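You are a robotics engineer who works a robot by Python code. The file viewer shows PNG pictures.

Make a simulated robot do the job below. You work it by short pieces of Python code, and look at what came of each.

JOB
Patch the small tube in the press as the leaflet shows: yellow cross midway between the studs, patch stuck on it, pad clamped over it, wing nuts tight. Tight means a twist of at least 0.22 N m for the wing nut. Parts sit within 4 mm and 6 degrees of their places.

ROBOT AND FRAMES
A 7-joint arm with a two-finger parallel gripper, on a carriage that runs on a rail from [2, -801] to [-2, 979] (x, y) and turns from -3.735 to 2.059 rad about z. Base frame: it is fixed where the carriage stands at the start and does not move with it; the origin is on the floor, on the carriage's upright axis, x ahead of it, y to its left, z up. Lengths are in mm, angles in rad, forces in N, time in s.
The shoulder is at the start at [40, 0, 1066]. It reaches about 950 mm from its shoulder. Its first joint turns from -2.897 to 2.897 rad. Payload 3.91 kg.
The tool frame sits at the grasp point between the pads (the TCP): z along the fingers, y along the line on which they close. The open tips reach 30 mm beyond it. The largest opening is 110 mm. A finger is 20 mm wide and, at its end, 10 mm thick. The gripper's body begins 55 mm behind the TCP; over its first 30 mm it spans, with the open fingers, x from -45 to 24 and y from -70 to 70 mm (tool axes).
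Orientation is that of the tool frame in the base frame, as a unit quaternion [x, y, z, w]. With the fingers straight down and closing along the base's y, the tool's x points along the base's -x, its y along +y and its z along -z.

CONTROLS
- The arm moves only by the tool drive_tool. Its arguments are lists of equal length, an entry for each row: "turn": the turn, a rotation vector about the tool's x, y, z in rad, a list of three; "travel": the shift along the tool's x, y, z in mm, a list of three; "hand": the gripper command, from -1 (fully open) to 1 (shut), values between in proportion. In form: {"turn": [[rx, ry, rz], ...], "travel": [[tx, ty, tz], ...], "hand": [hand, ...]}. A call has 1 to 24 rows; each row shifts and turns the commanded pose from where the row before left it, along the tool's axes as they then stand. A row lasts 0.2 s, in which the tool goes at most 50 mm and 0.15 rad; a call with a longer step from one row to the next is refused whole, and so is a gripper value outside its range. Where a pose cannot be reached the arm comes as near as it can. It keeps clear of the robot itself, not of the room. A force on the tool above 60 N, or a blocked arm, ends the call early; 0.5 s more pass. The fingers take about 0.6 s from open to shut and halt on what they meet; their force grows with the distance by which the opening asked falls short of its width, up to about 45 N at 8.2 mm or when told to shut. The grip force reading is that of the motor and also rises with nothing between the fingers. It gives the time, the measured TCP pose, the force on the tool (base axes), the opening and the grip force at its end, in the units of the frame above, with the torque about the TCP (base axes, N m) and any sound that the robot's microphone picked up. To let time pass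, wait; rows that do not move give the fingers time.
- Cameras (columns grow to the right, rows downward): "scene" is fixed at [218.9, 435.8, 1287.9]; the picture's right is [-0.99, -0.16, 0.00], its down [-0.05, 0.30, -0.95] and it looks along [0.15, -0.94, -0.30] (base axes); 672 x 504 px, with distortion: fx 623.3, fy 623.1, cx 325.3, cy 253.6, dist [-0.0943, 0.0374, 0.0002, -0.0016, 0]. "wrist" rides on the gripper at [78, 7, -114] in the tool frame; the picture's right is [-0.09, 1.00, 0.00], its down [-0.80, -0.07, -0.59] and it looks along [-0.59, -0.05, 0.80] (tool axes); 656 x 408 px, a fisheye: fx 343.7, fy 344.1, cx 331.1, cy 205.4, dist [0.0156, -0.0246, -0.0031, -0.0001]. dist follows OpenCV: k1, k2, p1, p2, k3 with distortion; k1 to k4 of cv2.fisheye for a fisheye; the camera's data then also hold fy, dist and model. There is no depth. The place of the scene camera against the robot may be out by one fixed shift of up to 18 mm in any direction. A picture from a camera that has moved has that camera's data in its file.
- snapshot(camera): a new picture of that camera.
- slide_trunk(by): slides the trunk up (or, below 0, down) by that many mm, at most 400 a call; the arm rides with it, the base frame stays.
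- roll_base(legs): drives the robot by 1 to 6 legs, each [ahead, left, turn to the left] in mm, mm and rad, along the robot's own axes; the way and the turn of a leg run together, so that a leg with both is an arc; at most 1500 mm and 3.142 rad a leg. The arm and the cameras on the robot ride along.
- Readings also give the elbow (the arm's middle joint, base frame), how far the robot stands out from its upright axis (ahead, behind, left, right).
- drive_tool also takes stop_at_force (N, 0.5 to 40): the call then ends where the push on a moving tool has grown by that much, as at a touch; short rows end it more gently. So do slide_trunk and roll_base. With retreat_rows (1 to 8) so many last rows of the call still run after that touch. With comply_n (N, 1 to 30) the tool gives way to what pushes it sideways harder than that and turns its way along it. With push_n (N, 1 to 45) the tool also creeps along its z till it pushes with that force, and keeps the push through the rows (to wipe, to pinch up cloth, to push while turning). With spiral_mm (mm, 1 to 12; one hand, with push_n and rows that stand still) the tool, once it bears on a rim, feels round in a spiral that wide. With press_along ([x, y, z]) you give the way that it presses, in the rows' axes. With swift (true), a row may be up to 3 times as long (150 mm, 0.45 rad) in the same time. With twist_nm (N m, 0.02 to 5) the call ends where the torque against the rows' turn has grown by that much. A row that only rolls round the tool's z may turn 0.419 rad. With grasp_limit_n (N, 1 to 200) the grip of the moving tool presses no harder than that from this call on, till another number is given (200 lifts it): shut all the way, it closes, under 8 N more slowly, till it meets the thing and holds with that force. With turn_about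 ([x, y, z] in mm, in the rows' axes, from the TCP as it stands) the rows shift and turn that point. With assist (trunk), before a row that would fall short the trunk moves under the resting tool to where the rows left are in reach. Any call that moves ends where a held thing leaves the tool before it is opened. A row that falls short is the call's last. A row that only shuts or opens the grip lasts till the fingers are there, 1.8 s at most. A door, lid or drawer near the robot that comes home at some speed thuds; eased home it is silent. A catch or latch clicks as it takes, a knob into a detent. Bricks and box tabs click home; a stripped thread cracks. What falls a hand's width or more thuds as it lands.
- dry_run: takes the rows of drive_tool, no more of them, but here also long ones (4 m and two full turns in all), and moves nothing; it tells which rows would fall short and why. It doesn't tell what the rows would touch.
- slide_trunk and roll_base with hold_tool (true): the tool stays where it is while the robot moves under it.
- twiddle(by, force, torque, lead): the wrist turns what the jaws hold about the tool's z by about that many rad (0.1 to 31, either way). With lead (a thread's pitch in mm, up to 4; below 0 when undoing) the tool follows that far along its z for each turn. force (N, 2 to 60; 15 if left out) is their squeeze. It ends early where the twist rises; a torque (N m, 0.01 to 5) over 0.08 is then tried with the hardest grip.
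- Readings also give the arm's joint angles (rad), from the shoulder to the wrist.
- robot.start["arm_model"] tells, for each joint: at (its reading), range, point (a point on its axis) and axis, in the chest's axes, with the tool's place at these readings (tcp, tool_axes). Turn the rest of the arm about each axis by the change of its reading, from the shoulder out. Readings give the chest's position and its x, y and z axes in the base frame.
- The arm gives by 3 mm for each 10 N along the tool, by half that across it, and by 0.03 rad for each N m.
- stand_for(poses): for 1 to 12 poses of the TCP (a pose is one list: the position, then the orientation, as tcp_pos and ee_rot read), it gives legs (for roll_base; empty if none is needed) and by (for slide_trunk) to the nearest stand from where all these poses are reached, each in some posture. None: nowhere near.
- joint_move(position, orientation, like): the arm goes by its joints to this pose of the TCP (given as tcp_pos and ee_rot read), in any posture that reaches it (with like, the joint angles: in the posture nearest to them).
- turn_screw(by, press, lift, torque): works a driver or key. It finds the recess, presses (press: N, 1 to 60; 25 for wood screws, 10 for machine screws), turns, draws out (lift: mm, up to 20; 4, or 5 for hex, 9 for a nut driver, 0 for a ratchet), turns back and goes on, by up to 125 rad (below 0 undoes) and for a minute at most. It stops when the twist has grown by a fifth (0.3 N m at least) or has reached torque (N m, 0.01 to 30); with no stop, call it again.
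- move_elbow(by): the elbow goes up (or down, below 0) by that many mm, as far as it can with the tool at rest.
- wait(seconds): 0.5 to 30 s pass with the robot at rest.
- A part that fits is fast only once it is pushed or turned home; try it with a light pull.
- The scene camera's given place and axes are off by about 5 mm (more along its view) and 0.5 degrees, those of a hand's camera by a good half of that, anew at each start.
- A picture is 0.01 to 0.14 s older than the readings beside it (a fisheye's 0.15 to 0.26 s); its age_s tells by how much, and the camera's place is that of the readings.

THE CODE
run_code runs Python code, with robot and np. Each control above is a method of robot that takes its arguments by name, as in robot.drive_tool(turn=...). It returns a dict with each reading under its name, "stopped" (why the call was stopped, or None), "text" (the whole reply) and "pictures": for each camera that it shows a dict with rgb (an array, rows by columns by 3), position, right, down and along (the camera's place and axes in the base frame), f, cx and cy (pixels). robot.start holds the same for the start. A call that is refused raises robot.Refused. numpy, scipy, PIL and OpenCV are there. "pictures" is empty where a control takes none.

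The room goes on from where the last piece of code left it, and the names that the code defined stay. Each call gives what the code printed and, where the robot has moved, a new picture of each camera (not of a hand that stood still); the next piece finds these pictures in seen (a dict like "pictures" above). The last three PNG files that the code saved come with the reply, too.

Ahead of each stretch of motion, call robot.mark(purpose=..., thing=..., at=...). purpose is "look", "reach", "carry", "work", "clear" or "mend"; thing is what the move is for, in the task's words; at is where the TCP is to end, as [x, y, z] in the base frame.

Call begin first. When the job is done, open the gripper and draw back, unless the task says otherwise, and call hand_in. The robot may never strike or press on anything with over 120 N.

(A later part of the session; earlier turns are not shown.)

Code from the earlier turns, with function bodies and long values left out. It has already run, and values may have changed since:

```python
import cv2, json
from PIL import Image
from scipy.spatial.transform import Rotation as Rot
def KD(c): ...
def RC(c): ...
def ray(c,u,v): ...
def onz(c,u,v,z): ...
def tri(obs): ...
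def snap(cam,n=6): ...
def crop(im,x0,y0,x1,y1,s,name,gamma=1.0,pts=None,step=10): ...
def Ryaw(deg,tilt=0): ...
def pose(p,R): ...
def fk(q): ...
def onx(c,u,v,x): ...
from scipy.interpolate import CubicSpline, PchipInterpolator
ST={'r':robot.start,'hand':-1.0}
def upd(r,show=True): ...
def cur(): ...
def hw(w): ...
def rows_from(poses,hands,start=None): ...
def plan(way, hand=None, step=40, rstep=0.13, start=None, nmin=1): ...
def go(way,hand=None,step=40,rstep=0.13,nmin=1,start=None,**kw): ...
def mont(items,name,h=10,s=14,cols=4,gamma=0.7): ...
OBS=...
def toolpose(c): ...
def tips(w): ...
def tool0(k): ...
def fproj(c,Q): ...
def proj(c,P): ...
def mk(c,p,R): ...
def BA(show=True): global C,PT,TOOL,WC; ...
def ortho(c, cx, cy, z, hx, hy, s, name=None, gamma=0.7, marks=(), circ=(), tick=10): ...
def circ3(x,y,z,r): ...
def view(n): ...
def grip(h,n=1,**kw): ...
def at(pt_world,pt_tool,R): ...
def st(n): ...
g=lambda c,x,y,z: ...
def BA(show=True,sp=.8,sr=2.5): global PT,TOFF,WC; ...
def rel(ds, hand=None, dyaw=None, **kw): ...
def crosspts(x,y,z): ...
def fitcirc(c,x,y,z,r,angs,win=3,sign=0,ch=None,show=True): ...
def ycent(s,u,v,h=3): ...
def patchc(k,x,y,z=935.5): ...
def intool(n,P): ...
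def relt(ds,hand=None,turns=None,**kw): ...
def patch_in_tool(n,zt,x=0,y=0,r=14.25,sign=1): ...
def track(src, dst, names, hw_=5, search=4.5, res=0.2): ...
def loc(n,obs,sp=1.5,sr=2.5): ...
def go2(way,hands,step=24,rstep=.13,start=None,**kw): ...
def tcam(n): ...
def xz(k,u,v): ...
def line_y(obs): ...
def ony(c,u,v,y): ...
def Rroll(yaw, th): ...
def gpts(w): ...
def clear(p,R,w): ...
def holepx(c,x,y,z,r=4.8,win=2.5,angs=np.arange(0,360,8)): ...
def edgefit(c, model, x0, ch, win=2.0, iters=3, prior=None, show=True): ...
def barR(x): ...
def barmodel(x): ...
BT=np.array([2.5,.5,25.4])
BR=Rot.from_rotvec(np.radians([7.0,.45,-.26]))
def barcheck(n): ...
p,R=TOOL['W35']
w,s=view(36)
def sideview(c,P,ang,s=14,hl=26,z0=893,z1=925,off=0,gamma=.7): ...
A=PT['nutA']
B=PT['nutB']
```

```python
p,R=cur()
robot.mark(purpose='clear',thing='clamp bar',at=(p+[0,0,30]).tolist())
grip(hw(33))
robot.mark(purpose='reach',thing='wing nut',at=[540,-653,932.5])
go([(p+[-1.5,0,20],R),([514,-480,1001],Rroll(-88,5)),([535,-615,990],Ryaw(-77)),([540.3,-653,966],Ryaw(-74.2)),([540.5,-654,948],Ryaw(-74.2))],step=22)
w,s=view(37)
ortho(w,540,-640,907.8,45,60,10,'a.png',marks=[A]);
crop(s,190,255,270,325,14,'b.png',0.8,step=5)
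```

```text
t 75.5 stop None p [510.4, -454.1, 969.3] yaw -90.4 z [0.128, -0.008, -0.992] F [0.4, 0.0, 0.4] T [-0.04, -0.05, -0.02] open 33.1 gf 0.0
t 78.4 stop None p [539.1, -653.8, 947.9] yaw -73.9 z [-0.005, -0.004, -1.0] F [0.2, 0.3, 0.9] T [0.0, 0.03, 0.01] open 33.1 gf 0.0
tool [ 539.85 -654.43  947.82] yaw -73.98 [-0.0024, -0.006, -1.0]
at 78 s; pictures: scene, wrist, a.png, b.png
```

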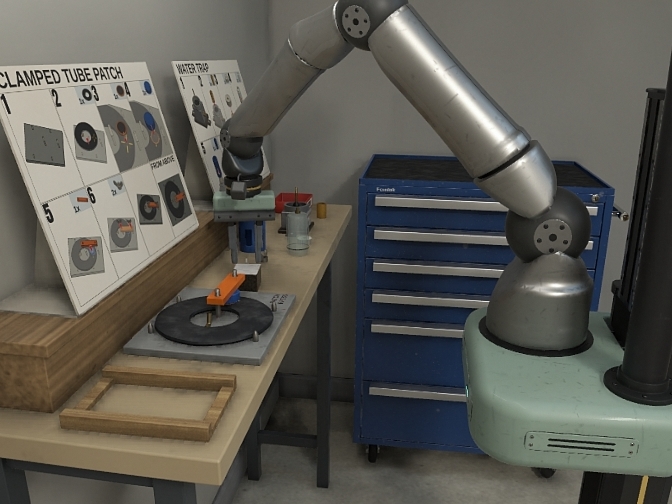

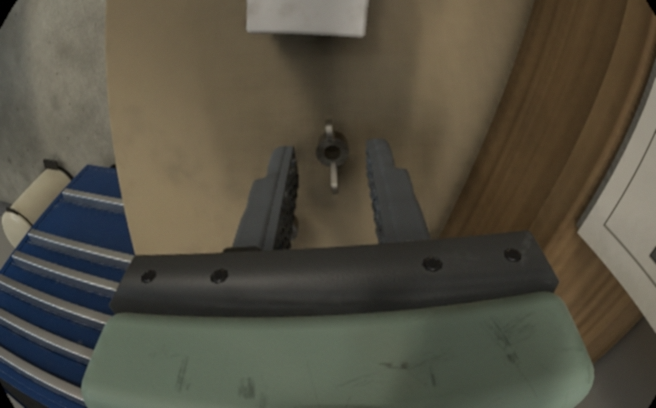

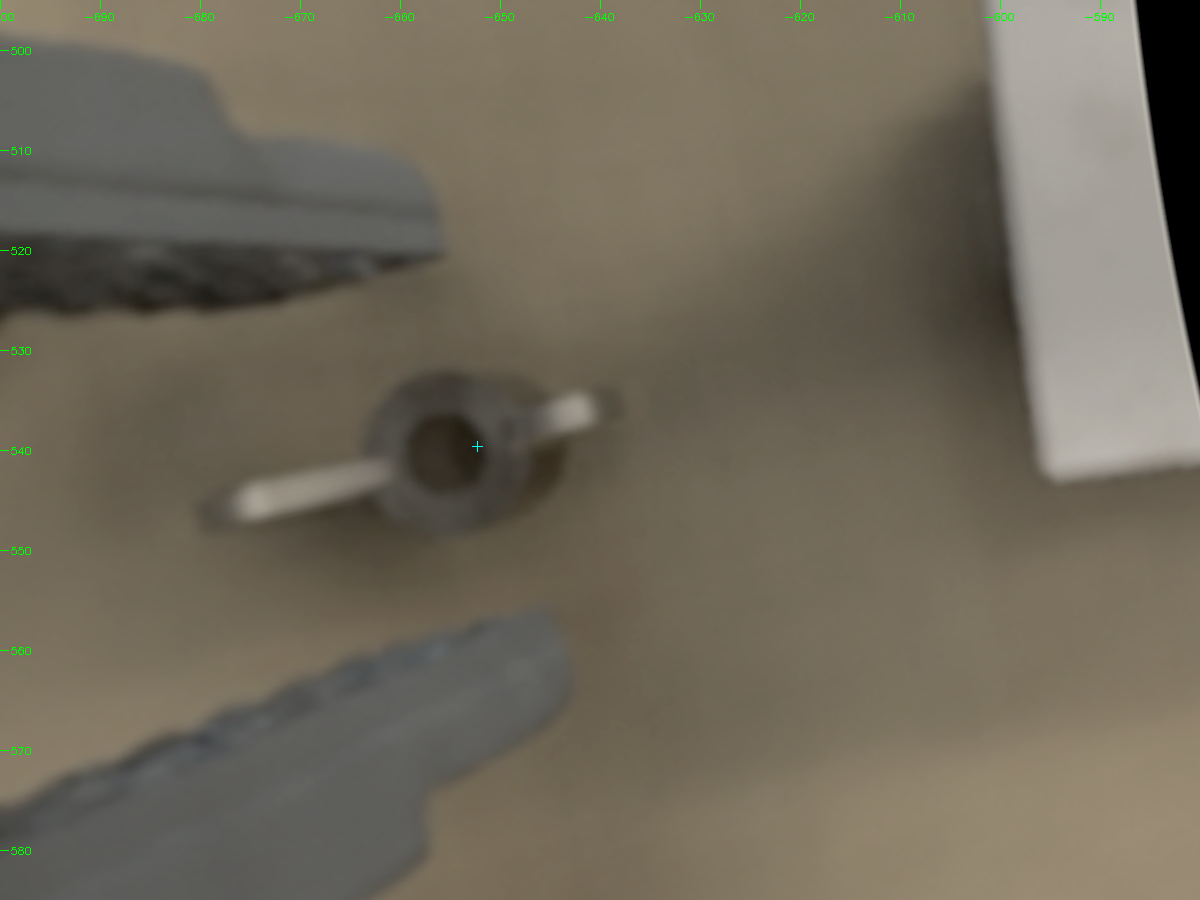

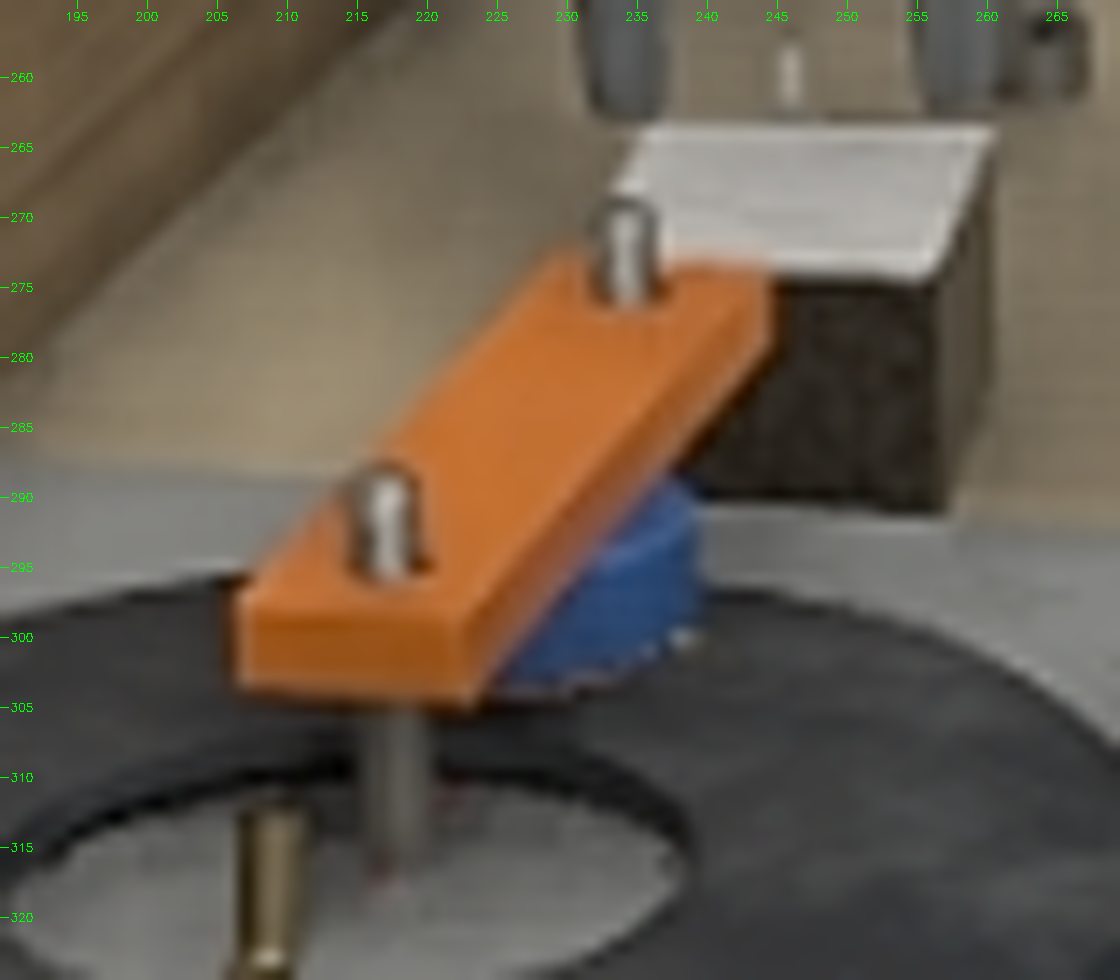

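```python
w=C['W37']
def nutpx(c,x,y,z,win=1.5): q=fitcirc(c,x,y,z,4,np.arange(0,360,8),sign=1,win=win);return tuple(proj(c,[q[0],q[1],z])[0])
PT['blkD']=tri([(C['W24'],427.3,51.5),(C['W28'],98,212.5),(C['W31'],172.5,143.5)])[0];OBS['blkD']={'W24':(427.3,51.5),'W31':(172.5,143.5)};print(PT['blkD'])
loc(37,{'nutA':nutpx(w,540.3,-655.4,907.8)}|track('W24','W37',['blkA','blkD'],hw_=3))
n=intool(37,PT['nutA']);print(n)
dz=n[2]-24.3
r=relt([[n[0]*.6,n[1]*.6,dz*.4],[n[0]*.4,n[1]*.4,dz*.35],[0,0,dz*.25]],hand=hw(24))
w,s=view(38)
loc(38,track('W37','W38',['blkA','blkD','nutA'],hw_=4));print(intool(38,PT['nutA']))
def toolortho(n,z,name=None,marks=((0,0),),circ=((0,0,4),(0,0,8)),h=28,s=16,gamma=.6): return ortho(tcam(n),0,0,z,h,h,s,name,gamma=gamma,marks=marks,circ=circ,tick=5)
toolortho(38,intool(38,PT['nutA'])[2],'a.png');
```

```text
[ 495.99 -594.76  931.94]
circle [ 540.42 -655.49    4.09] med res 0.06 45
blkA [ 0.3 -3.1  0. ] 0.98 [363.9  38. ]
blkD [ 0.3 -2.9  0. ] 0.97 [245.2  32. ]
loc [ 539.5  -651.45  947.43] yaw -74.04 [-0.0065, -0.0057, -1.0] corr [ 0.93  1.55 -0.38  0.47  1.48 -1.19] res [-0.4 -0.1  0.3 -0.2  0.   0.3]
[-0.69  0.23 39.64]
t 79.4 stop None p [540.8, -653.9, 933.8] yaw -73.9 z [-0.005, -0.006, -1.0] F [0.1, -0.3, 0.7] T [0.0, -0.03, 0.02] open 24.2 gf 0.1
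tool [ 541.69 -654.68  933.32] yaw -73.89 [-0.002, -0.0061, -1.0]
blkA [ 1.3 -2.3  0. ] 1.00 [365.9  41.4]
blkD [ 1.1 -2.5  0. ] 1.00 [232.9  35.5]
nutA [ 1.3 -2.5  0. ] 0.97 [329.9 164.8]
loc [ 540.42 -652.38  932.88] yaw -73.97 [-0.0054, -0.0064, -1.0] corr [ 0.02  0.86 -0.44 -0.17  0.83 -1.51] res [ 0.1 -0.1  0.1  0.1 -0.3 -0. ]
[ 0.43 -0.54 25.09]
at 79 s; pictures: scene, wrist, a.png
```

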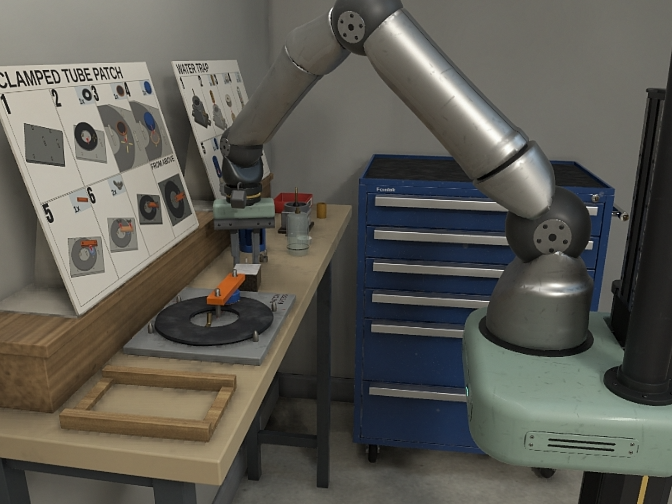

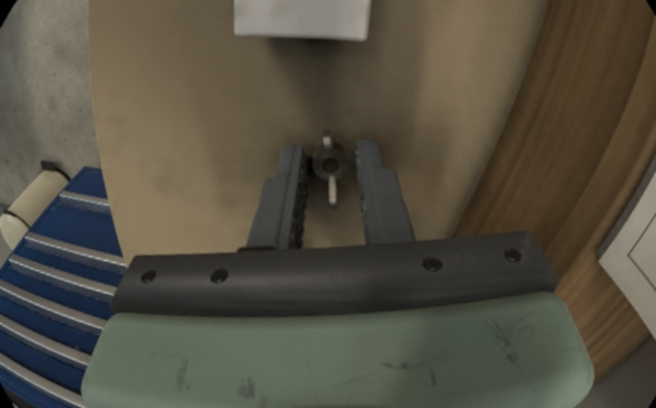

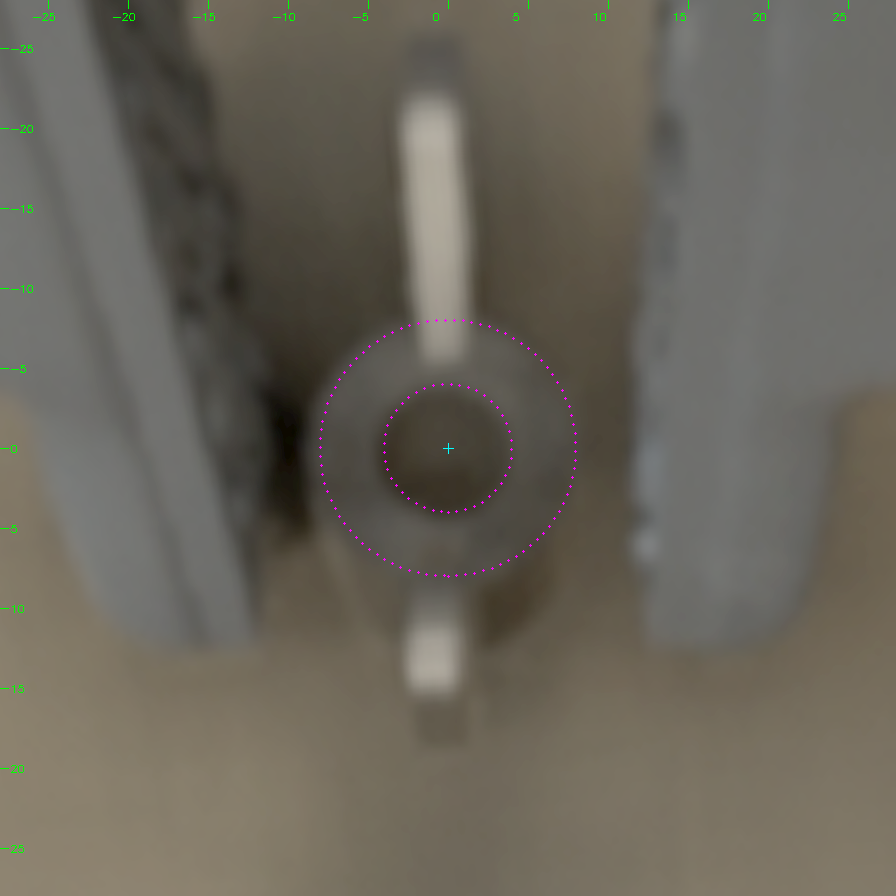

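```python
r=grip(1.0,grasp_limit_n=25)
w,s=view(39)
toolortho(39,25.1,'a.png');print(fitcirc(tcam(39),0,0,25.1,4,np.arange(0,360,8),sign=1,win=1.5))
print(r['joint angles'],r.get("joints allow a turn about the tool's z of"))
T2=PT['top2'];T1=PT['top1']
way=[([540.5,-653,955],Ryaw(-72)),([535,-625,990],Ryaw(-30)),([522,-545,1005],Ryaw(60)),([514,-497,1003],Ryaw(128)),([513.5,-495,996],Ryaw(135))]
rows=plan(way,None,22,.4);print(len(rows['hand']))
for k in(5.5,6.283):
    rr={a:list(b) for a,b in rows.items()}
    for i in range(4): rr['turn'].append([0,0,k/4]);rr['travel'].append([0,0,.3]);rr['hand'].append(1)
    print(robot.dry_run(**rr)['text'])
```

```text
t 80.2 stop None p [540.8, -653.8, 933.8] yaw -73.9 z [-0.005, -0.006, -1.0] F [0.0, -0.4, 0.3] T [-0.01, 0.01, -0.01] open 16.0 gf 21.7
tool [ 541.67 -654.63  933.38] yaw -73.88 [-0.0016, -0.0061, -1.0]
circle [ 0.48 -0.02  4.08] med res 0.07 45
[ 0.48 -0.02  4.08]
[0.052, 0.67, -0.475, 1.691, 0.372, 0.871, 0.609] [2.793, -4.712]
11
every row is in reach
every row is in reach
at 80 s; pictures: scene, wrist, a.png
```

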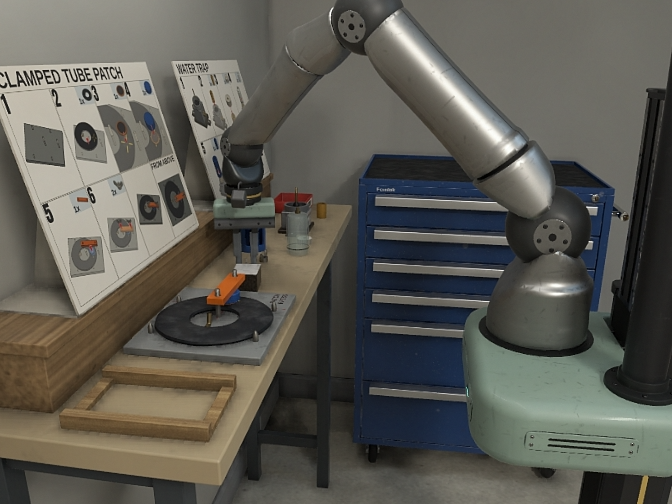

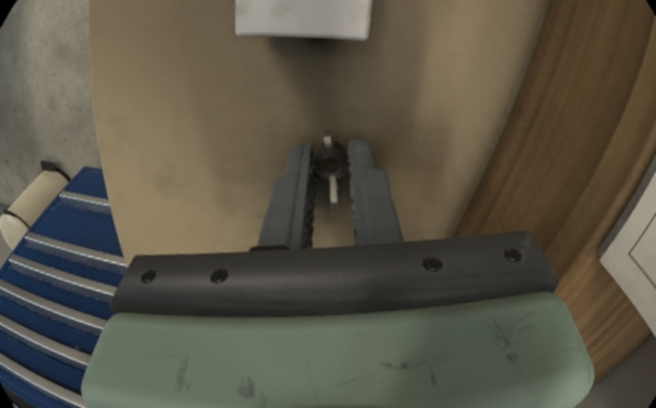

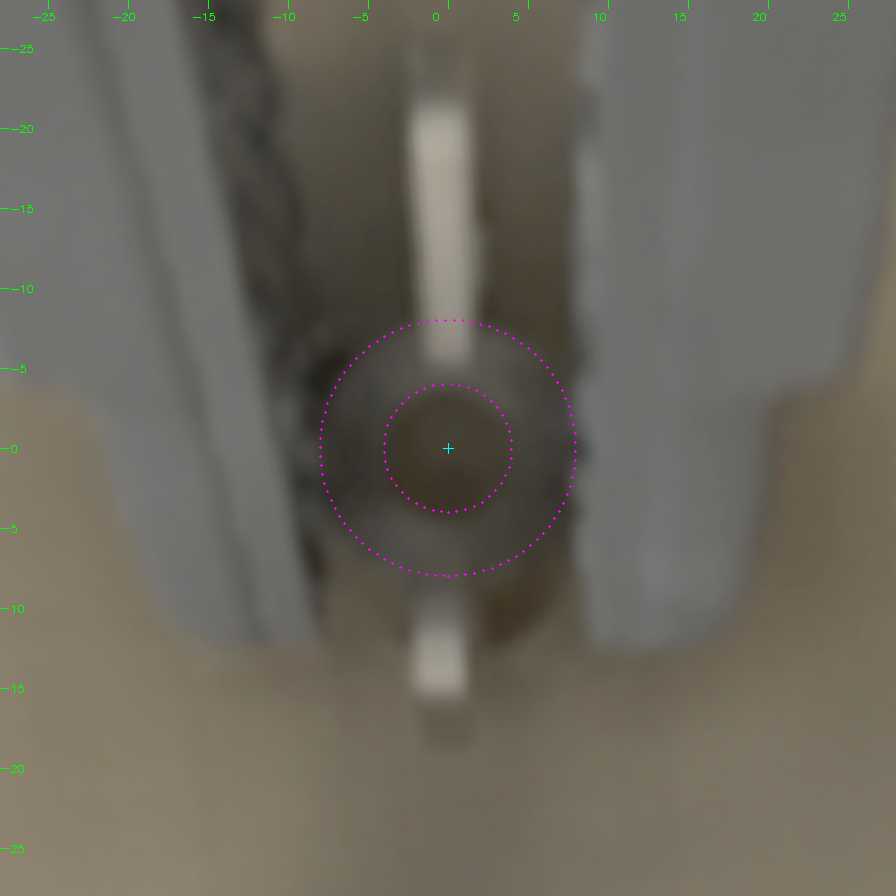

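```python
def pureroll(rows):
    for tu in rows['turn']:
        if abs(tu[2])>.14: tu[0]=tu[1]=0.0
    return rows
robot.mark(purpose='carry',thing='wing nut',at=[513.5,-495,989])
rows=pureroll(plan(way,None,20,.33));print(len(rows['hand']))
r=upd(robot.drive_tool(**rows));print(r['joint angles'],r.get("joints allow a turn about the tool's z of"))
w,s=view(40)
crop(s,205,235,265,305,16,'b.png',0.8,step=5)
ortho(w,513,-480,954.7,50,70,8,'a.png',marks=[T1,T2]);
```

```text
13
Traceback (most recent call last):
  File "code69", line 8, in <module>
    r=upd(robot.drive_tool(**rows));print(r['joint angles'],r.get("joints allow a turn about the tool's z of"))
          ~~~~~~~~~~~~~~~~^^^^^^^^
Refused: row 2 steps farther than a row can; nothing moved
at 80 s; pictures: scene, wrist
```

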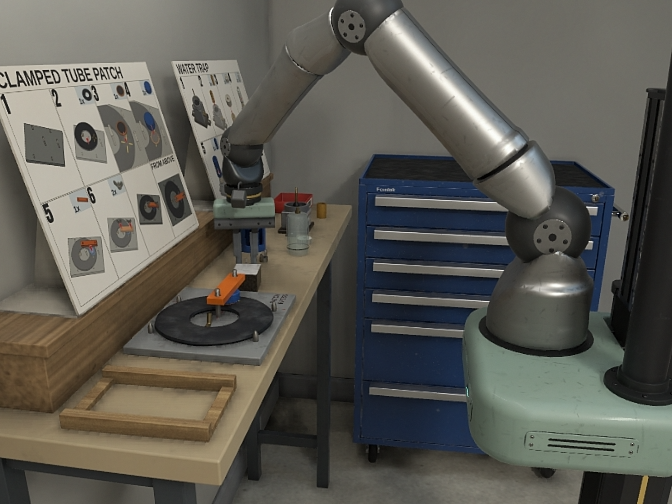

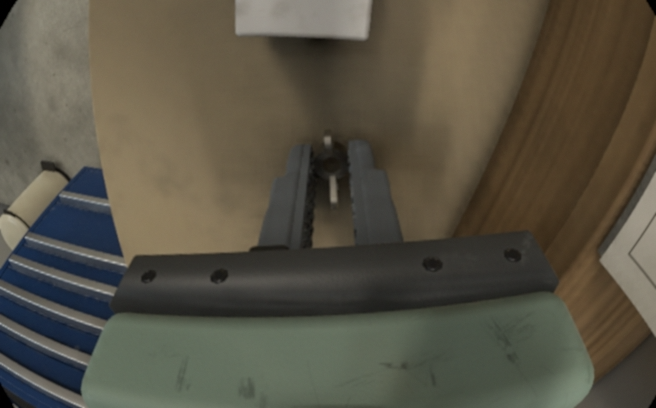

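```python
def yawof(R): M=R.as_matrix();return np.degrees(np.arctan2(-M[0,1],M[1,1]))
def carry(pts,fr,dyaw,n=24,hands=None,start=None,**kw):
    p0,R0=start if start else cur();y0=yawof(R0);f=PchipInterpolator([0]+fr,np.array([p0]+pts,float))
    err=(Ryaw(y0).inv()*R0).as_rotvec()
    poses=[(f(i/n),Ryaw(y0+dyaw*i/n)*Rot.from_rotvec(err*max(0,1-i/4))) for i in range(1,n+1)]
    hs=(hands+[hands[-1]]*n)[:n] if hands else [ST['hand']]*n
    r=upd(robot.drive_tool(**rows_from(poses,hs,(p0,R0)),**kw));ST['hand']=hs[-1];print(r['joint angles'],r.get("joints allow a turn about the tool's z of"));return r
carry([[540.5,-652,958],[535,-620,992],[522,-545,1004],[514,-497,1003],[513.5,-495,996]],[.12,.35,.62,.87,1],203.9)
w,s=view(40)
crop(s,205,235,265,305,16,'b.png',0.8,step=5)
ortho(w,513,-480,954.7,50,70,8,'a.png',marks=[T1,T2]);
```

```text
t 85.5 stop None p [515.0, -495.4, 996.1] yaw 129.8 z [-0.003, 0.008, -1.0] F [0.9, 0.1, -0.2] T [0.02, -0.01, 0.01] open 16.0 gf 21.9
[0.349, 0.401, 0.291, 1.885, -0.136, 0.88, -2.258] [6.283, -1.571]
tool [ 514.82 -495.99  995.66] yaw 129.76 [-0.0052, 0.0074, -1.0]
at 85 s; pictures: scene, wrist, b.png, a.png
```

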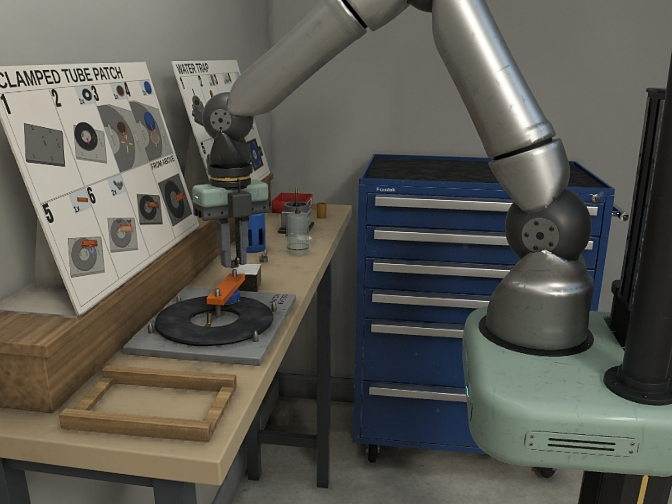

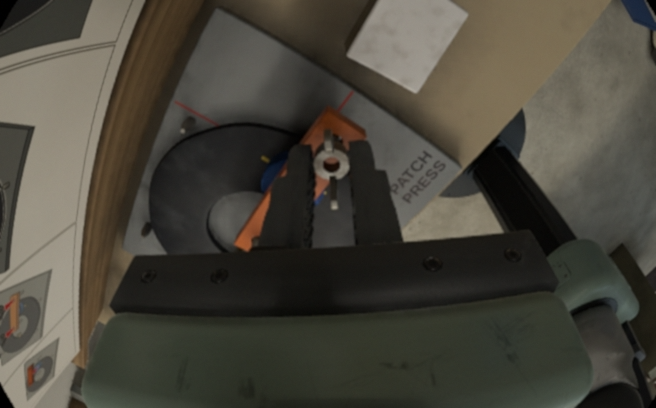

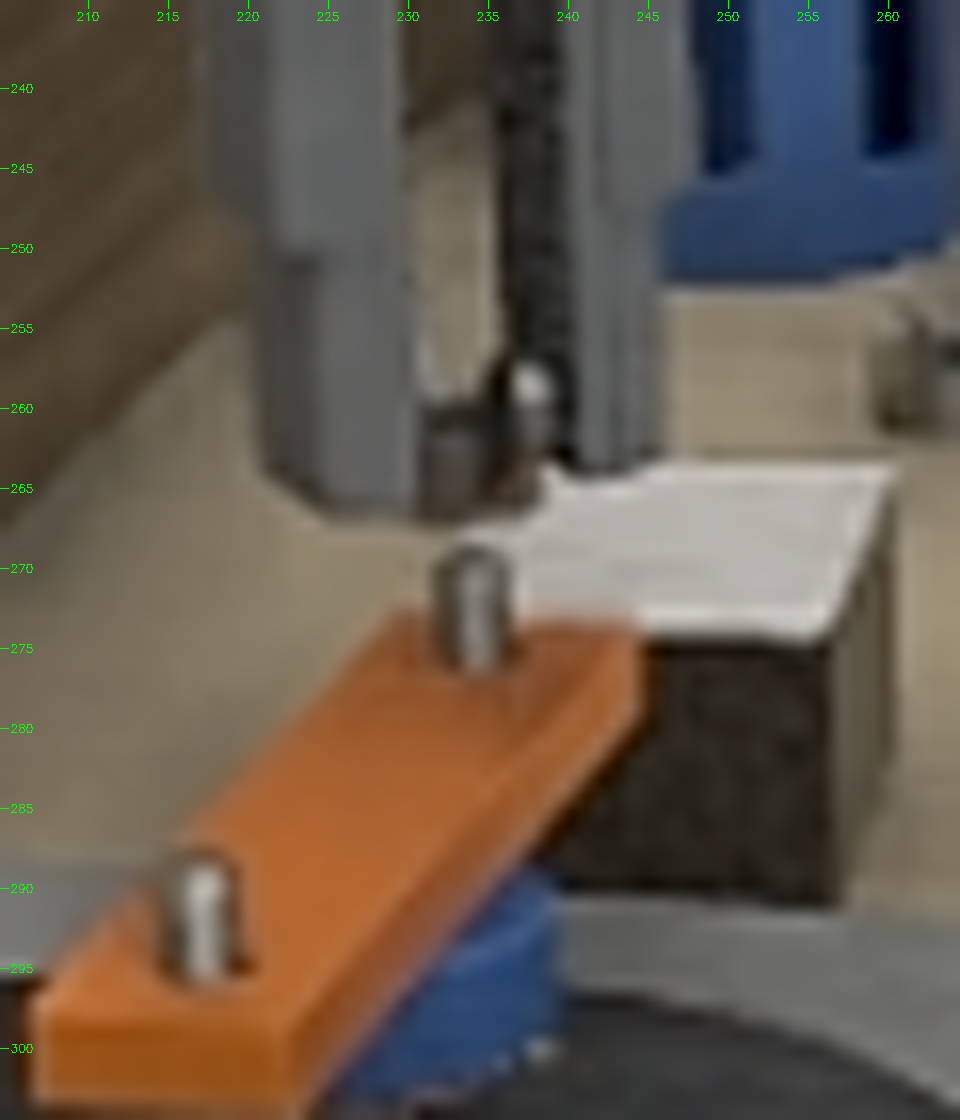

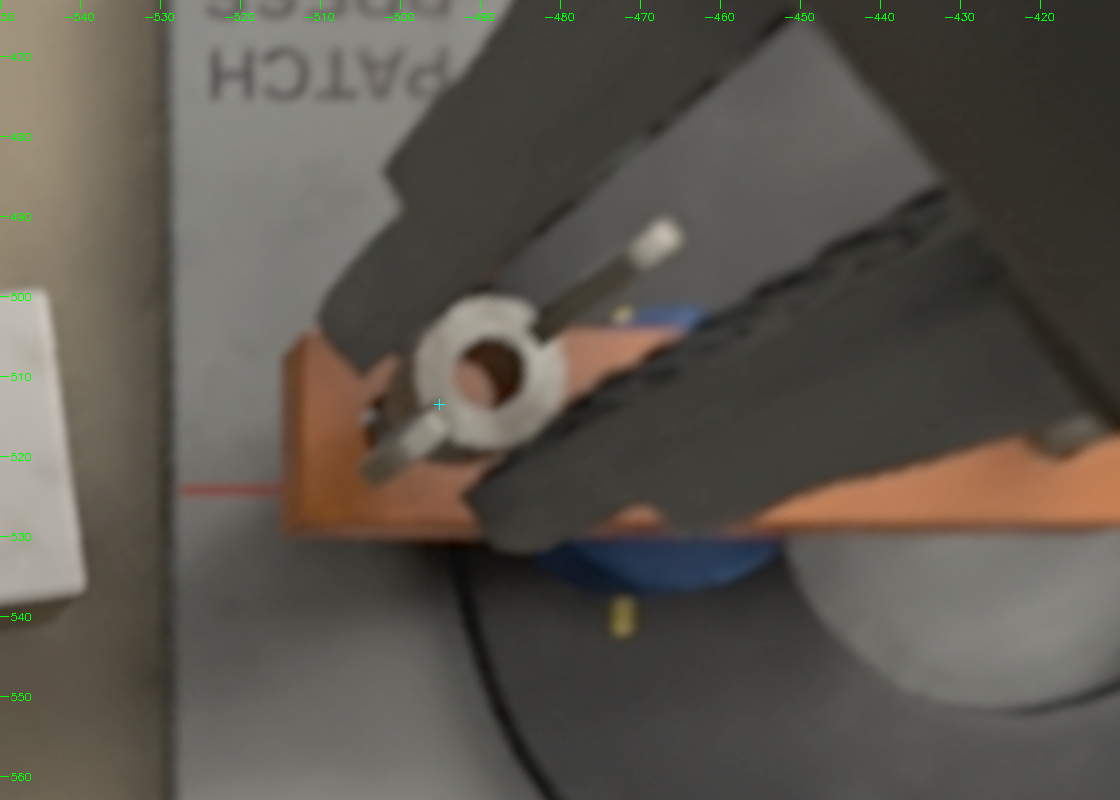

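```python
w=C['W40']
PT['redend2']=np.array([513.5,-517,910.5]);PT['pFR']=np.array([417.6,-518,910.5])
mont([(k,w,*proj(w,PT[k])[0]) for k in('pFL','redendx','blkB','blkC','blkD','redend2','pFR','pNL')]+[('redend2 '+k,C[k],*proj(C[k],PT['redend2'])[0]) for k in('W1','W2','W14','W15')]+[('pFR '+k,C[k],*proj(C[k],PT['pFR'])[0]) for k in('W14','W15','W35','S0')],'a.png')
```

```text
at 85 s; pictures: a.png
```

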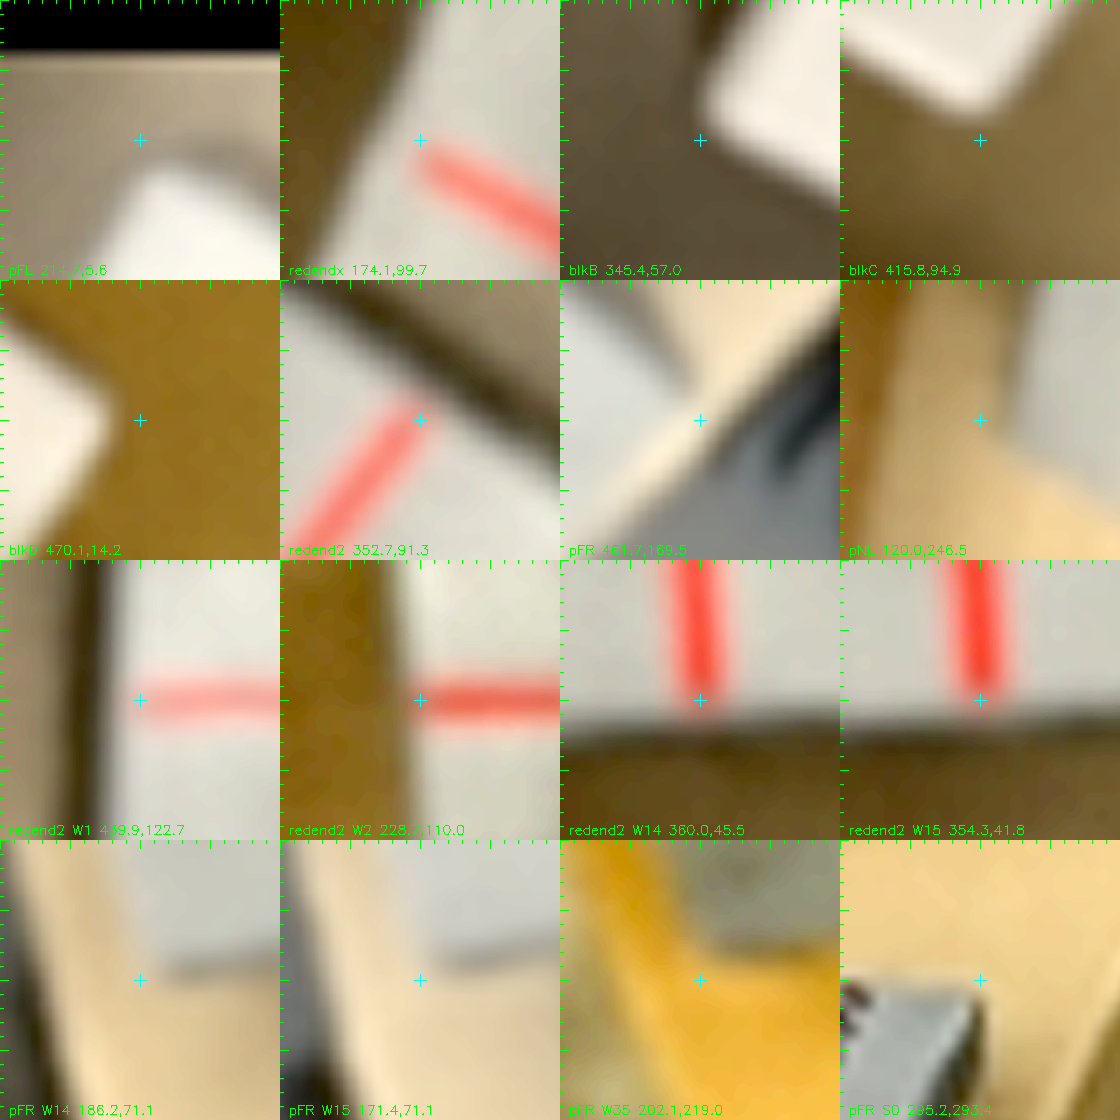

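```python
keep={'W1','W2','W3','W4','W7','W8','W10','W11','W14','W15','W19','W21','W23','W24','W35','W37','W28','S0','S10'}
OBS.pop('h1b',None)
for o in OBS.values():
    for k in list(o):
        if k not in keep: o.pop(k)
OBS['blkD']['W28']=(98,212.5)
OBS['redend2']={'W1':(439.4,122.9),'W2':(228.5,110.1),'W14':(360.1,46.3),'W15':(354.4,42.4),'W40':(353.1,90.0)}
OBS['pFR']={'W14':(187.3,70.8),'W15':(172.3,70.6),'W35':(202.2,217.6),'S0':(295.2,294.2),'W40':(461.5,167.6)}
u=lambda k,du,dv:tuple(proj(C['W40'],PT[k])[0]+[du,dv])
for k,dd in {'pFL':(.9,.7),'redendx':(-.2,1.0),'blkB':(-.1,-1.2),'blkC':(.2,-1.2),'pNL':(1.6,1.2)}.items(): OBS[k]['W40']=u(k,*dd)
BA(True,sp=1.2)
T1,T2=PT['top1'],PT['top2']
q=fitcirc(tcam(40),0.5,0,25.1,8,np.r_[np.arange(25,155,5),np.arange(205,335,5)],sign=-1,win=1.5)
p,R=TOOL['W40'];NT=np.array([q[0],q[1],34.6]);print('nut bottom',p+R@NT,'stud-nut',T2-(p+R@NT),R[:,2].round(4).tolist())
crop(C['S40'],220,250,250,280,30,'b.png',0.7,step=5,pts=np.vstack([proj(C['S40'],circ3(*(p+R@NT),8)),proj(C['S40'],circ3(*T2,3))]))
```

```text
cost 75.00599317122466 wrist [ 1.46  0.31 -2.54 -2.27 -1.78  0.27] scene [ -1.9  -14.59   3.24   8.43   3.25  -1.21] tool [ 1.55 -0.59 -0.08  2.41  0.48  0.6 ]
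W1 [ 0.39 -0.52 -1.13  0.42  1.13  1.02]
W2 [-0.45  0.28 -0.89  1.28 -1.6   0.98]
W3 [-0.63 -0.57 -0.45  0.85 -1.26 -0.05]
W4 [ 1.12 -1.29  0.4  -2.73  0.05 -0.07]
W6 [-1.68 -0.27 -0.2  -0.04  0.13  0.09]
W7 [ 1.4  -1.01 -0.15 -0.25 -1.26  3.65]
W8 [ 0.6  -1.91 -0.29 -0.51  0.6   1.29]
W10 [-0.3   0.3   0.72  0.93  1.32 -0.71]
W11 [ 0.94 -1.7  -0.91  1.07  1.62  1.64]
W14 [-0.12  1.92 -0.12  1.59 -0.17  0.04]
W15 [-0.73  0.33 -0.21  0.14 -0.95 -0.72]
W19 [-0.11  0.41  1.14  1.87  1.93 -1.33]
W21 [ 0.49  0.32  0.08 -0.73 -0.71 -0.98]
W23 [-0.03 -0.34  0.56 -0.2  -0.1   0.08]
W24 [-0.08  0.67  0.68 -0.88 -0.41 -0.89]
W28 [-1.6   1.38  0.39  0.45  0.04 -1.41]
W35 [ 0.38  0.13  0.3  -3.17 -0.25  0.37]
W37 [ 1.2   1.05 -0.51  0.41  0.46  0.1 ]
W40 [-1.03  0.58  0.48 -1.31  0.45 -3.46]
redx [ 513.86 -451.72  910.3 ] {'W1': [-0.1, -0.1], 'W2': [0.1, 0.1], 'W3': [-0.0, 0.1], 'S0': [0.0, -0.1]}
top1 [ 513.87 -407.86  954.6 ] {'W1': [0.0, 0.2], 'W2': [0.0, -0.2], 'W3': [-0.4, -0.3], 'S0': [-0.4, -0.1], 'W7': [-0.1, -0.2], 'W10': [-0.0, 0.1], 'W19': [0.1, 0.2], 'W21': [-0.1, -0.1], 'W35': [0.1, -0.3]}
top2 [ 513.96 -495.43  954.53] {'W1': [0.3, 0.2], 'W2': [-0.3, -0.3], 'S0': [-0.3, 0.0], 'W10': [0.4, -0.3], 'W14': [-0.2, 0.1]}
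redendx [ 607.09 -451.45  910.23] {'W2': [0.4, 0.2], 'W3': [0.3, 0.3], 'W10': [0.1, 0.1], 'W19': [-0.0, -0.0], 'W21': [0.0, 0.0], 'W35': [-0.0, 0.1], 'W40': [0.7, -0.1]}
redendy [ 513.69 -399.84  910.36] {'W2': [-0.0, -0.1], 'W3': [0.3, 0.0], 'W7': [0.1, 0.2], 'W8': [0.0, 0.0], 'W10': [-0.0, 0.0], 'W19': [-0.0, -0.1], 'W21': [0.1, 0.1], 'W35': [-0.2, -0.1]}
pNR [ 417.55 -286.07  909.46] {'W1': [0.1, -0.1], 'W2': [0.0, 0.6], 'S0': [0.4, 0.4], 'W11': [-0.0, 0.1]}
pFL [ 610.24 -518.49  910.49] {'W1': [0.4, -0.3], 'W2': [-0.5, 0.0], 'W3': [0.1, -0.3], 'W14': [-0.1, -0.0], 'W15': [0.1, -0.1], 'W35': [-0.1, 0.2], 'W40': [-0.4, -0.2]}
hole1 [ 582.99 -570.17  907.47] {'W1': [-0.0, 0.0], 'S0': [-0.1, 0.1], 'W14': [-0.0, -0.0], 'W15': [-0.0, 0.1], 'W28': [-0.0, -0.1]}
hole2 [ 589.3  -657.8   907.07] {'W1': [-0.0, -0.1], 'W2': [0.1, 0.1], 'S0': [0.1, -0.0], 'W24': [0.0, 0.1], 'W23': [0.0, -0.0]}
ycross [ 568.02 -137.78  926.51] {'W2': [-0.1, 0.0], 'W3': [0.1, -0.1], 'S0': [-0.0, -0.1]}
blkA [ 540.43 -590.2   931.77] {'W1': [-0.3, 0.2], 'W2': [0.1, -0.1], 'S0': [0.1, -0.1], 'W23': [0.0, -0.0], 'W24': [-0.0, -0.0], 'W28': [-0.0, 0.1], 'W37': [0.1, -0.1]}
blkB [ 533.52 -535.85  932.29] {'W1': [-0.0, -0.1], 'W2': [0.3, -0.2], 'W14': [0.4, 0.1], 'W15': [-0.1, 0.1], 'W28': [0.1, -0.0], 'W40': [0.1, 0.2]}
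blkC [ 489.75 -541.42  931.01] {'W1': [-0.2, 0.1], 'W2': [-0.1, 0.3], 'S0': [0.2, 0.2], 'W10': [-0.1, -0.1], 'W14': [-0.1, -0.0], 'W15': [-0.0, -0.0], 'W40': [-0.1, 0.1]}
pinNR [ 436.47 -336.07  925.5 ] {'W7': [-0.1, -0.0], 'W2': [0.0, -0.0], 'S0': [-0.3, 0.2], 'W8': [0.0, 0.1], 'W11': [0.1, 0.0]}
redend0 [ 420.98 -451.99  909.8 ] {'W7': [0.3, -0.1], 'W1': [-0.2, 0.2], 'W10': [-0.4, -0.0], 'W19': [-0.2, -0.0], 'W21': [-0.0, -0.0], 'W35': [0.1, 0.1]}
cross [ 511.36 -449.16  919.4 ] {'W10': [-0.0, 0.0], 'S10': [-0.0, 0.0]}
patch [ 496.7  -568.17  934.26] {'W1': [0.0, -0.0], 'W2': [-0.3, -0.0], 'W14': [0.1, -0.1], 'S0': [0.2, -0.1], 'W15': [0.0, -0.1]}
pNL [ 610.08 -286.04  909.76] {'W11': [0.3, 0.1], 'W4': [0.2, -0.2], 'S0': [0.2, 0.0], 'W40': [-0.2, -0.1]}
pinNL [ 590.83 -335.72  925.63] {'W11': [-0.3, -0.4], 'W8': [-0.0, -0.1], 'W3': [-0.6, 0.2], 'W2': [0.3, -0.1], 'S0': [-0.0, 0.3], 'W4': [-0.4, 0.2]}
nutA [ 540.53 -653.5   906.57] {'W24': [-0.0, 0.1], 'W23': [-0.0, 0.1], 'W1': [-0.0, 0.1], 'W2': [0.4, 0.1], 'W37': [-0.1, -0.1]}
nutB [ 521.83 -711.9   906.48] {'W1': [-0.0, -0.1], 'W2': [-0.0, 0.1]}
blkD [ 496.47 -595.34  931.68] {'W24': [0.1, -0.1], 'W37': [-0.0, 0.2], 'W28': [-0.1, -0.0]}
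redend2 [ 513.97 -517.82  910.03] {'W1': [0.1, -0.1], 'W2': [-0.2, -0.1], 'W14': [0.1, -0.1], 'W15': [0.1, 0.0], 'W40': [0.0, 0.1]}
pFR [ 417.71 -518.48  908.68] {'W14': [-0.1, -0.1], 'W15': [0.0, -0.1], 'W35': [0.2, 0.1], 'S0': [0.1, -0.0], 'W40': [0.1, -0.1]}
[[0.7, -0.4], [0.7, 0.1], [-0.6, -0.3], [0.8, -0.5], [-0.2, 1.1], [-0.5, -0.2], [-0.7, 1.7]] [[0.0, -0.6], [0.5, -0.1], [-0.2, -1.3], [0.4, -0.5], [-1.1, 0.2], [-0.3, -0.0]]
circle [0.43 0.12 8.45] med res 0.05 52
nut bottom [ 515.3  -496.38  961.61] stud-nut [-1.35  0.96 -7.08] [-0.0034, 0.0073, -1.0]
at 85 s; pictures: b.png
```

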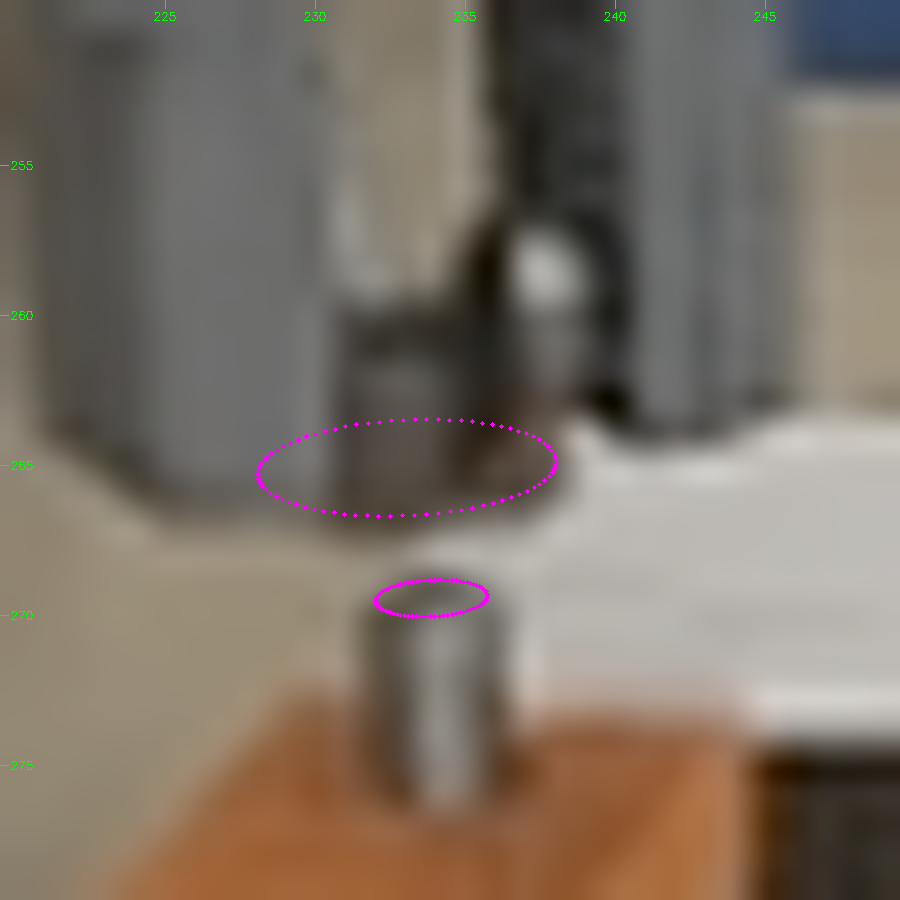

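```python
r=rel([[-.7,.5,-2.2],[-.55,.4,-2.2]])
w,s=view(41)
LM2=['pFL','redendx','blkB','blkC','redend2','pFR']
loc(41,track('W40','W41',LM2[1:],hw_=4))
def nutoff(n,T): p,R=TOOL['W%d'%n];print('nut bottom',p+R@NT,'stud-nut',T-(p+R@NT));return T-(p+R@NT)
e=nutoff(41,T2)
crop(s,220,250,250,280,30,'b.png',0.7,step=5);toolortho(41,25.1,'a.png');
```

```text
t 86.1 stop None p [512.6, -495.8, 991.3] yaw 129.7 z [-0.006, 0.007, -1.0] F [0.0, -0.7, -0.7] T [0.0, 0.01, -0.01] open 16.0 gf 22.1
tool [ 512.66 -495.59  991.92] yaw 129.61 [-0.0069, 0.0082, -0.9999]
redendx [-1.5 -0.5  0. ] 0.99 [170.  100.5]
blkB [-1.7  0.3  0. ] 1.00 [344.4  55.8]
blkC [-1.9  0.3  0. ] 1.00 [417.   94.9]
redend2 [-1.7  0.1  0. ] 1.00 [352.6  90.4]
pFR [-1.9  0.5  0. ] 0.98 [462.4 169.8]
loc [ 513.96 -495.82  991.44] yaw 129.80 [-0.0055, 0.0104, -0.9999] corr [-0.14  0.59 -0.55  1.07  0.71  4.03] res [ 0.1  0.2  0.1 -0.2 -0.2 -0.  -0.1  0.1  0.2  0. ]
nut bottom [ 513.96 -495.87  956.84] stud-nut [ 0.    0.44 -2.32]
at 86 s; pictures: scene, wrist, b.png, a.png
```

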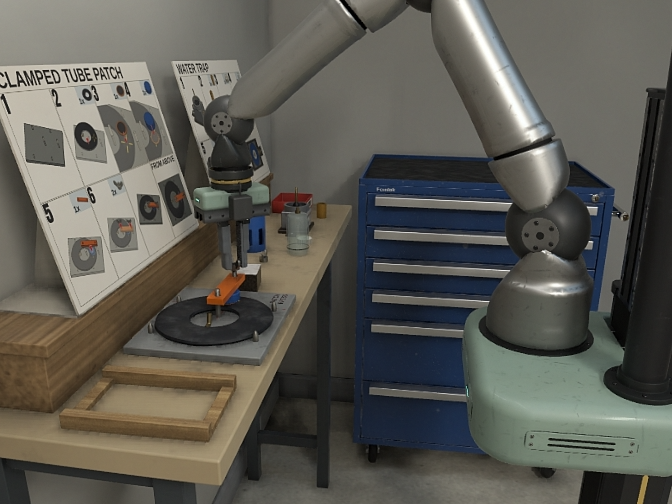

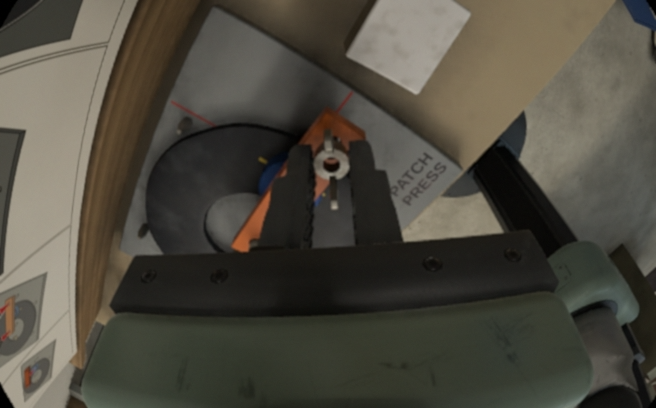

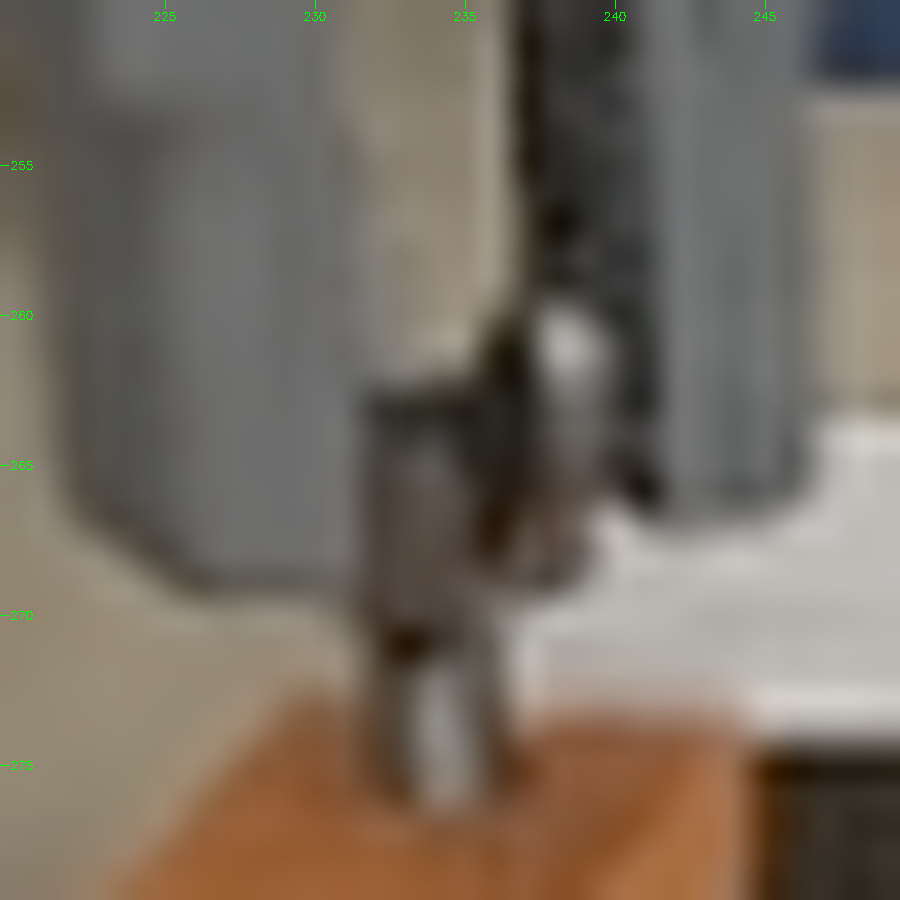

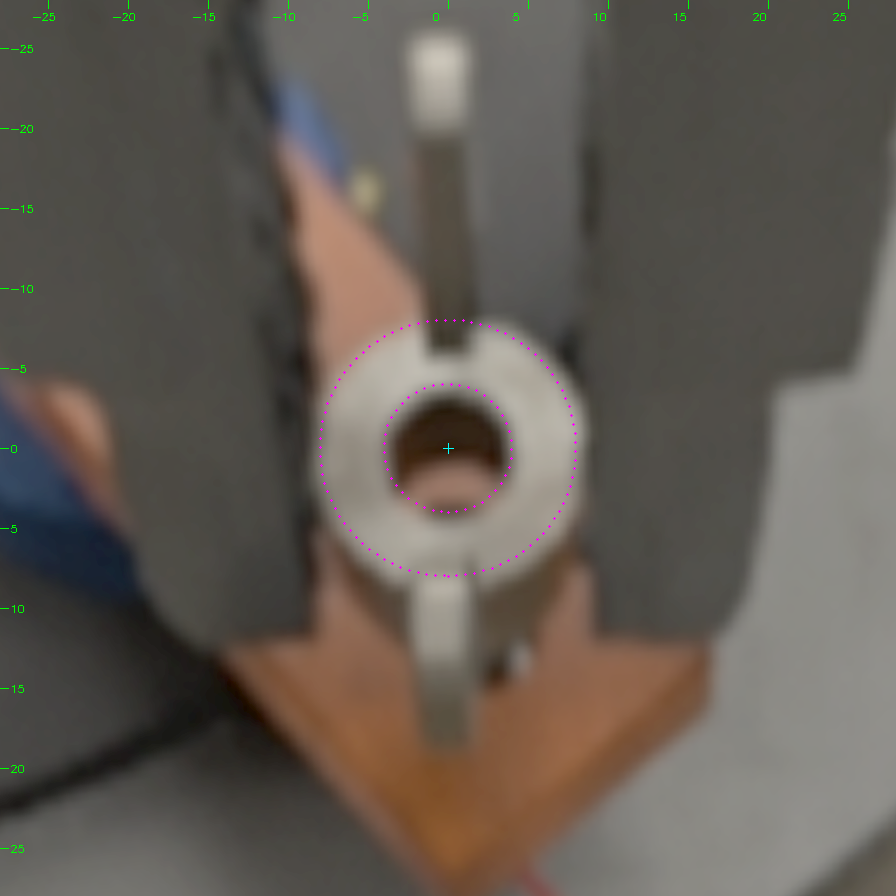

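```python
r=rel([[0,.35,-1]]+[[0,0,-.7]]*10,stop_at_force=4.5);print(r['text'][:600])
w,s=view(42)
loc(42,track('W40','W42',LM2[1:],hw_=4))
e=nutoff(42,T2)
crop(s,220,250,250,280,30,'b.png',0.7,step=5);toolortho(42,25.1,'a.png');
```

```text
t 88.5 stop None p [512.5, -495.3, 985.2] yaw 129.9 z [-0.003, 0.008, -1.0] F [1.5, -0.1, 2.0] T [0.0, 0.06, -0.01] open 16.0 gf 22.1
t: 88.5
tcp_pos: [512.5, -495.3, 985.2]
ee_rot: [0.906, -0.423, -0.003, -0.003]
wrist_force: [1.5, -0.1, 2.0]
wrist_torque: [0.0, 0.06, -0.01]
opening: 16.0
gripper_force: 22.1
joint angles: [0.346, 0.415, 0.29, 1.901, -0.145, 0.85, -2.253]
elbow: [220.2, -496.0, 1399.4]
joints allow a turn about the tool's z of: [6.283, -1.571]
trunk travel left (down, up): [-511.0, 79.0]
robot x, y, heading: [3.3, -446.7, 0.001]
stands out: [581.0, 209.0, 1634.0, 566.0]
chest position: [1.1, -444.4, 1067.6]
chest axes: [[1.0, 0.0, 0.0001], [0.0, 1.0, 0.0], [-0.0001, 0.0, 1.0]]
tool [ 513.07 -495.39  985.29] yaw 129.93 [-0.0043, 0.006, -1.0]
redendx [-1.3  0.1  0. ] 0.98 [166.1 104.3]
blkB [-1.1 -0.1  0. ] 1.00 [346.   57.9]
blkC [-1.5 -0.1  0. ] 0.99 [420.8  98.9]
redend2 [-1.3 -0.1  0. ] 0.99 [353.9  93.9]
pFR [-1.3 -0.5  0. ] 0.97 [466.1 174.6]
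loc [ 514.14 -495.17  984.53] yaw 129.84 [-0.0049, 0.0071, -1.0] corr [-0.37  1.03 -0.84 -0.03  2.7  -1.  ] res [ 0.1 -0.1  0.1  0.2 -0.2 -0.3 -0.1 -0.1  0.2  0.3]
nut bottom [ 514.16 -495.33  949.92] stud-nut [-0.2 -0.1  4.6]
at 89 s; pictures: scene, wrist, b.png, a.png
```

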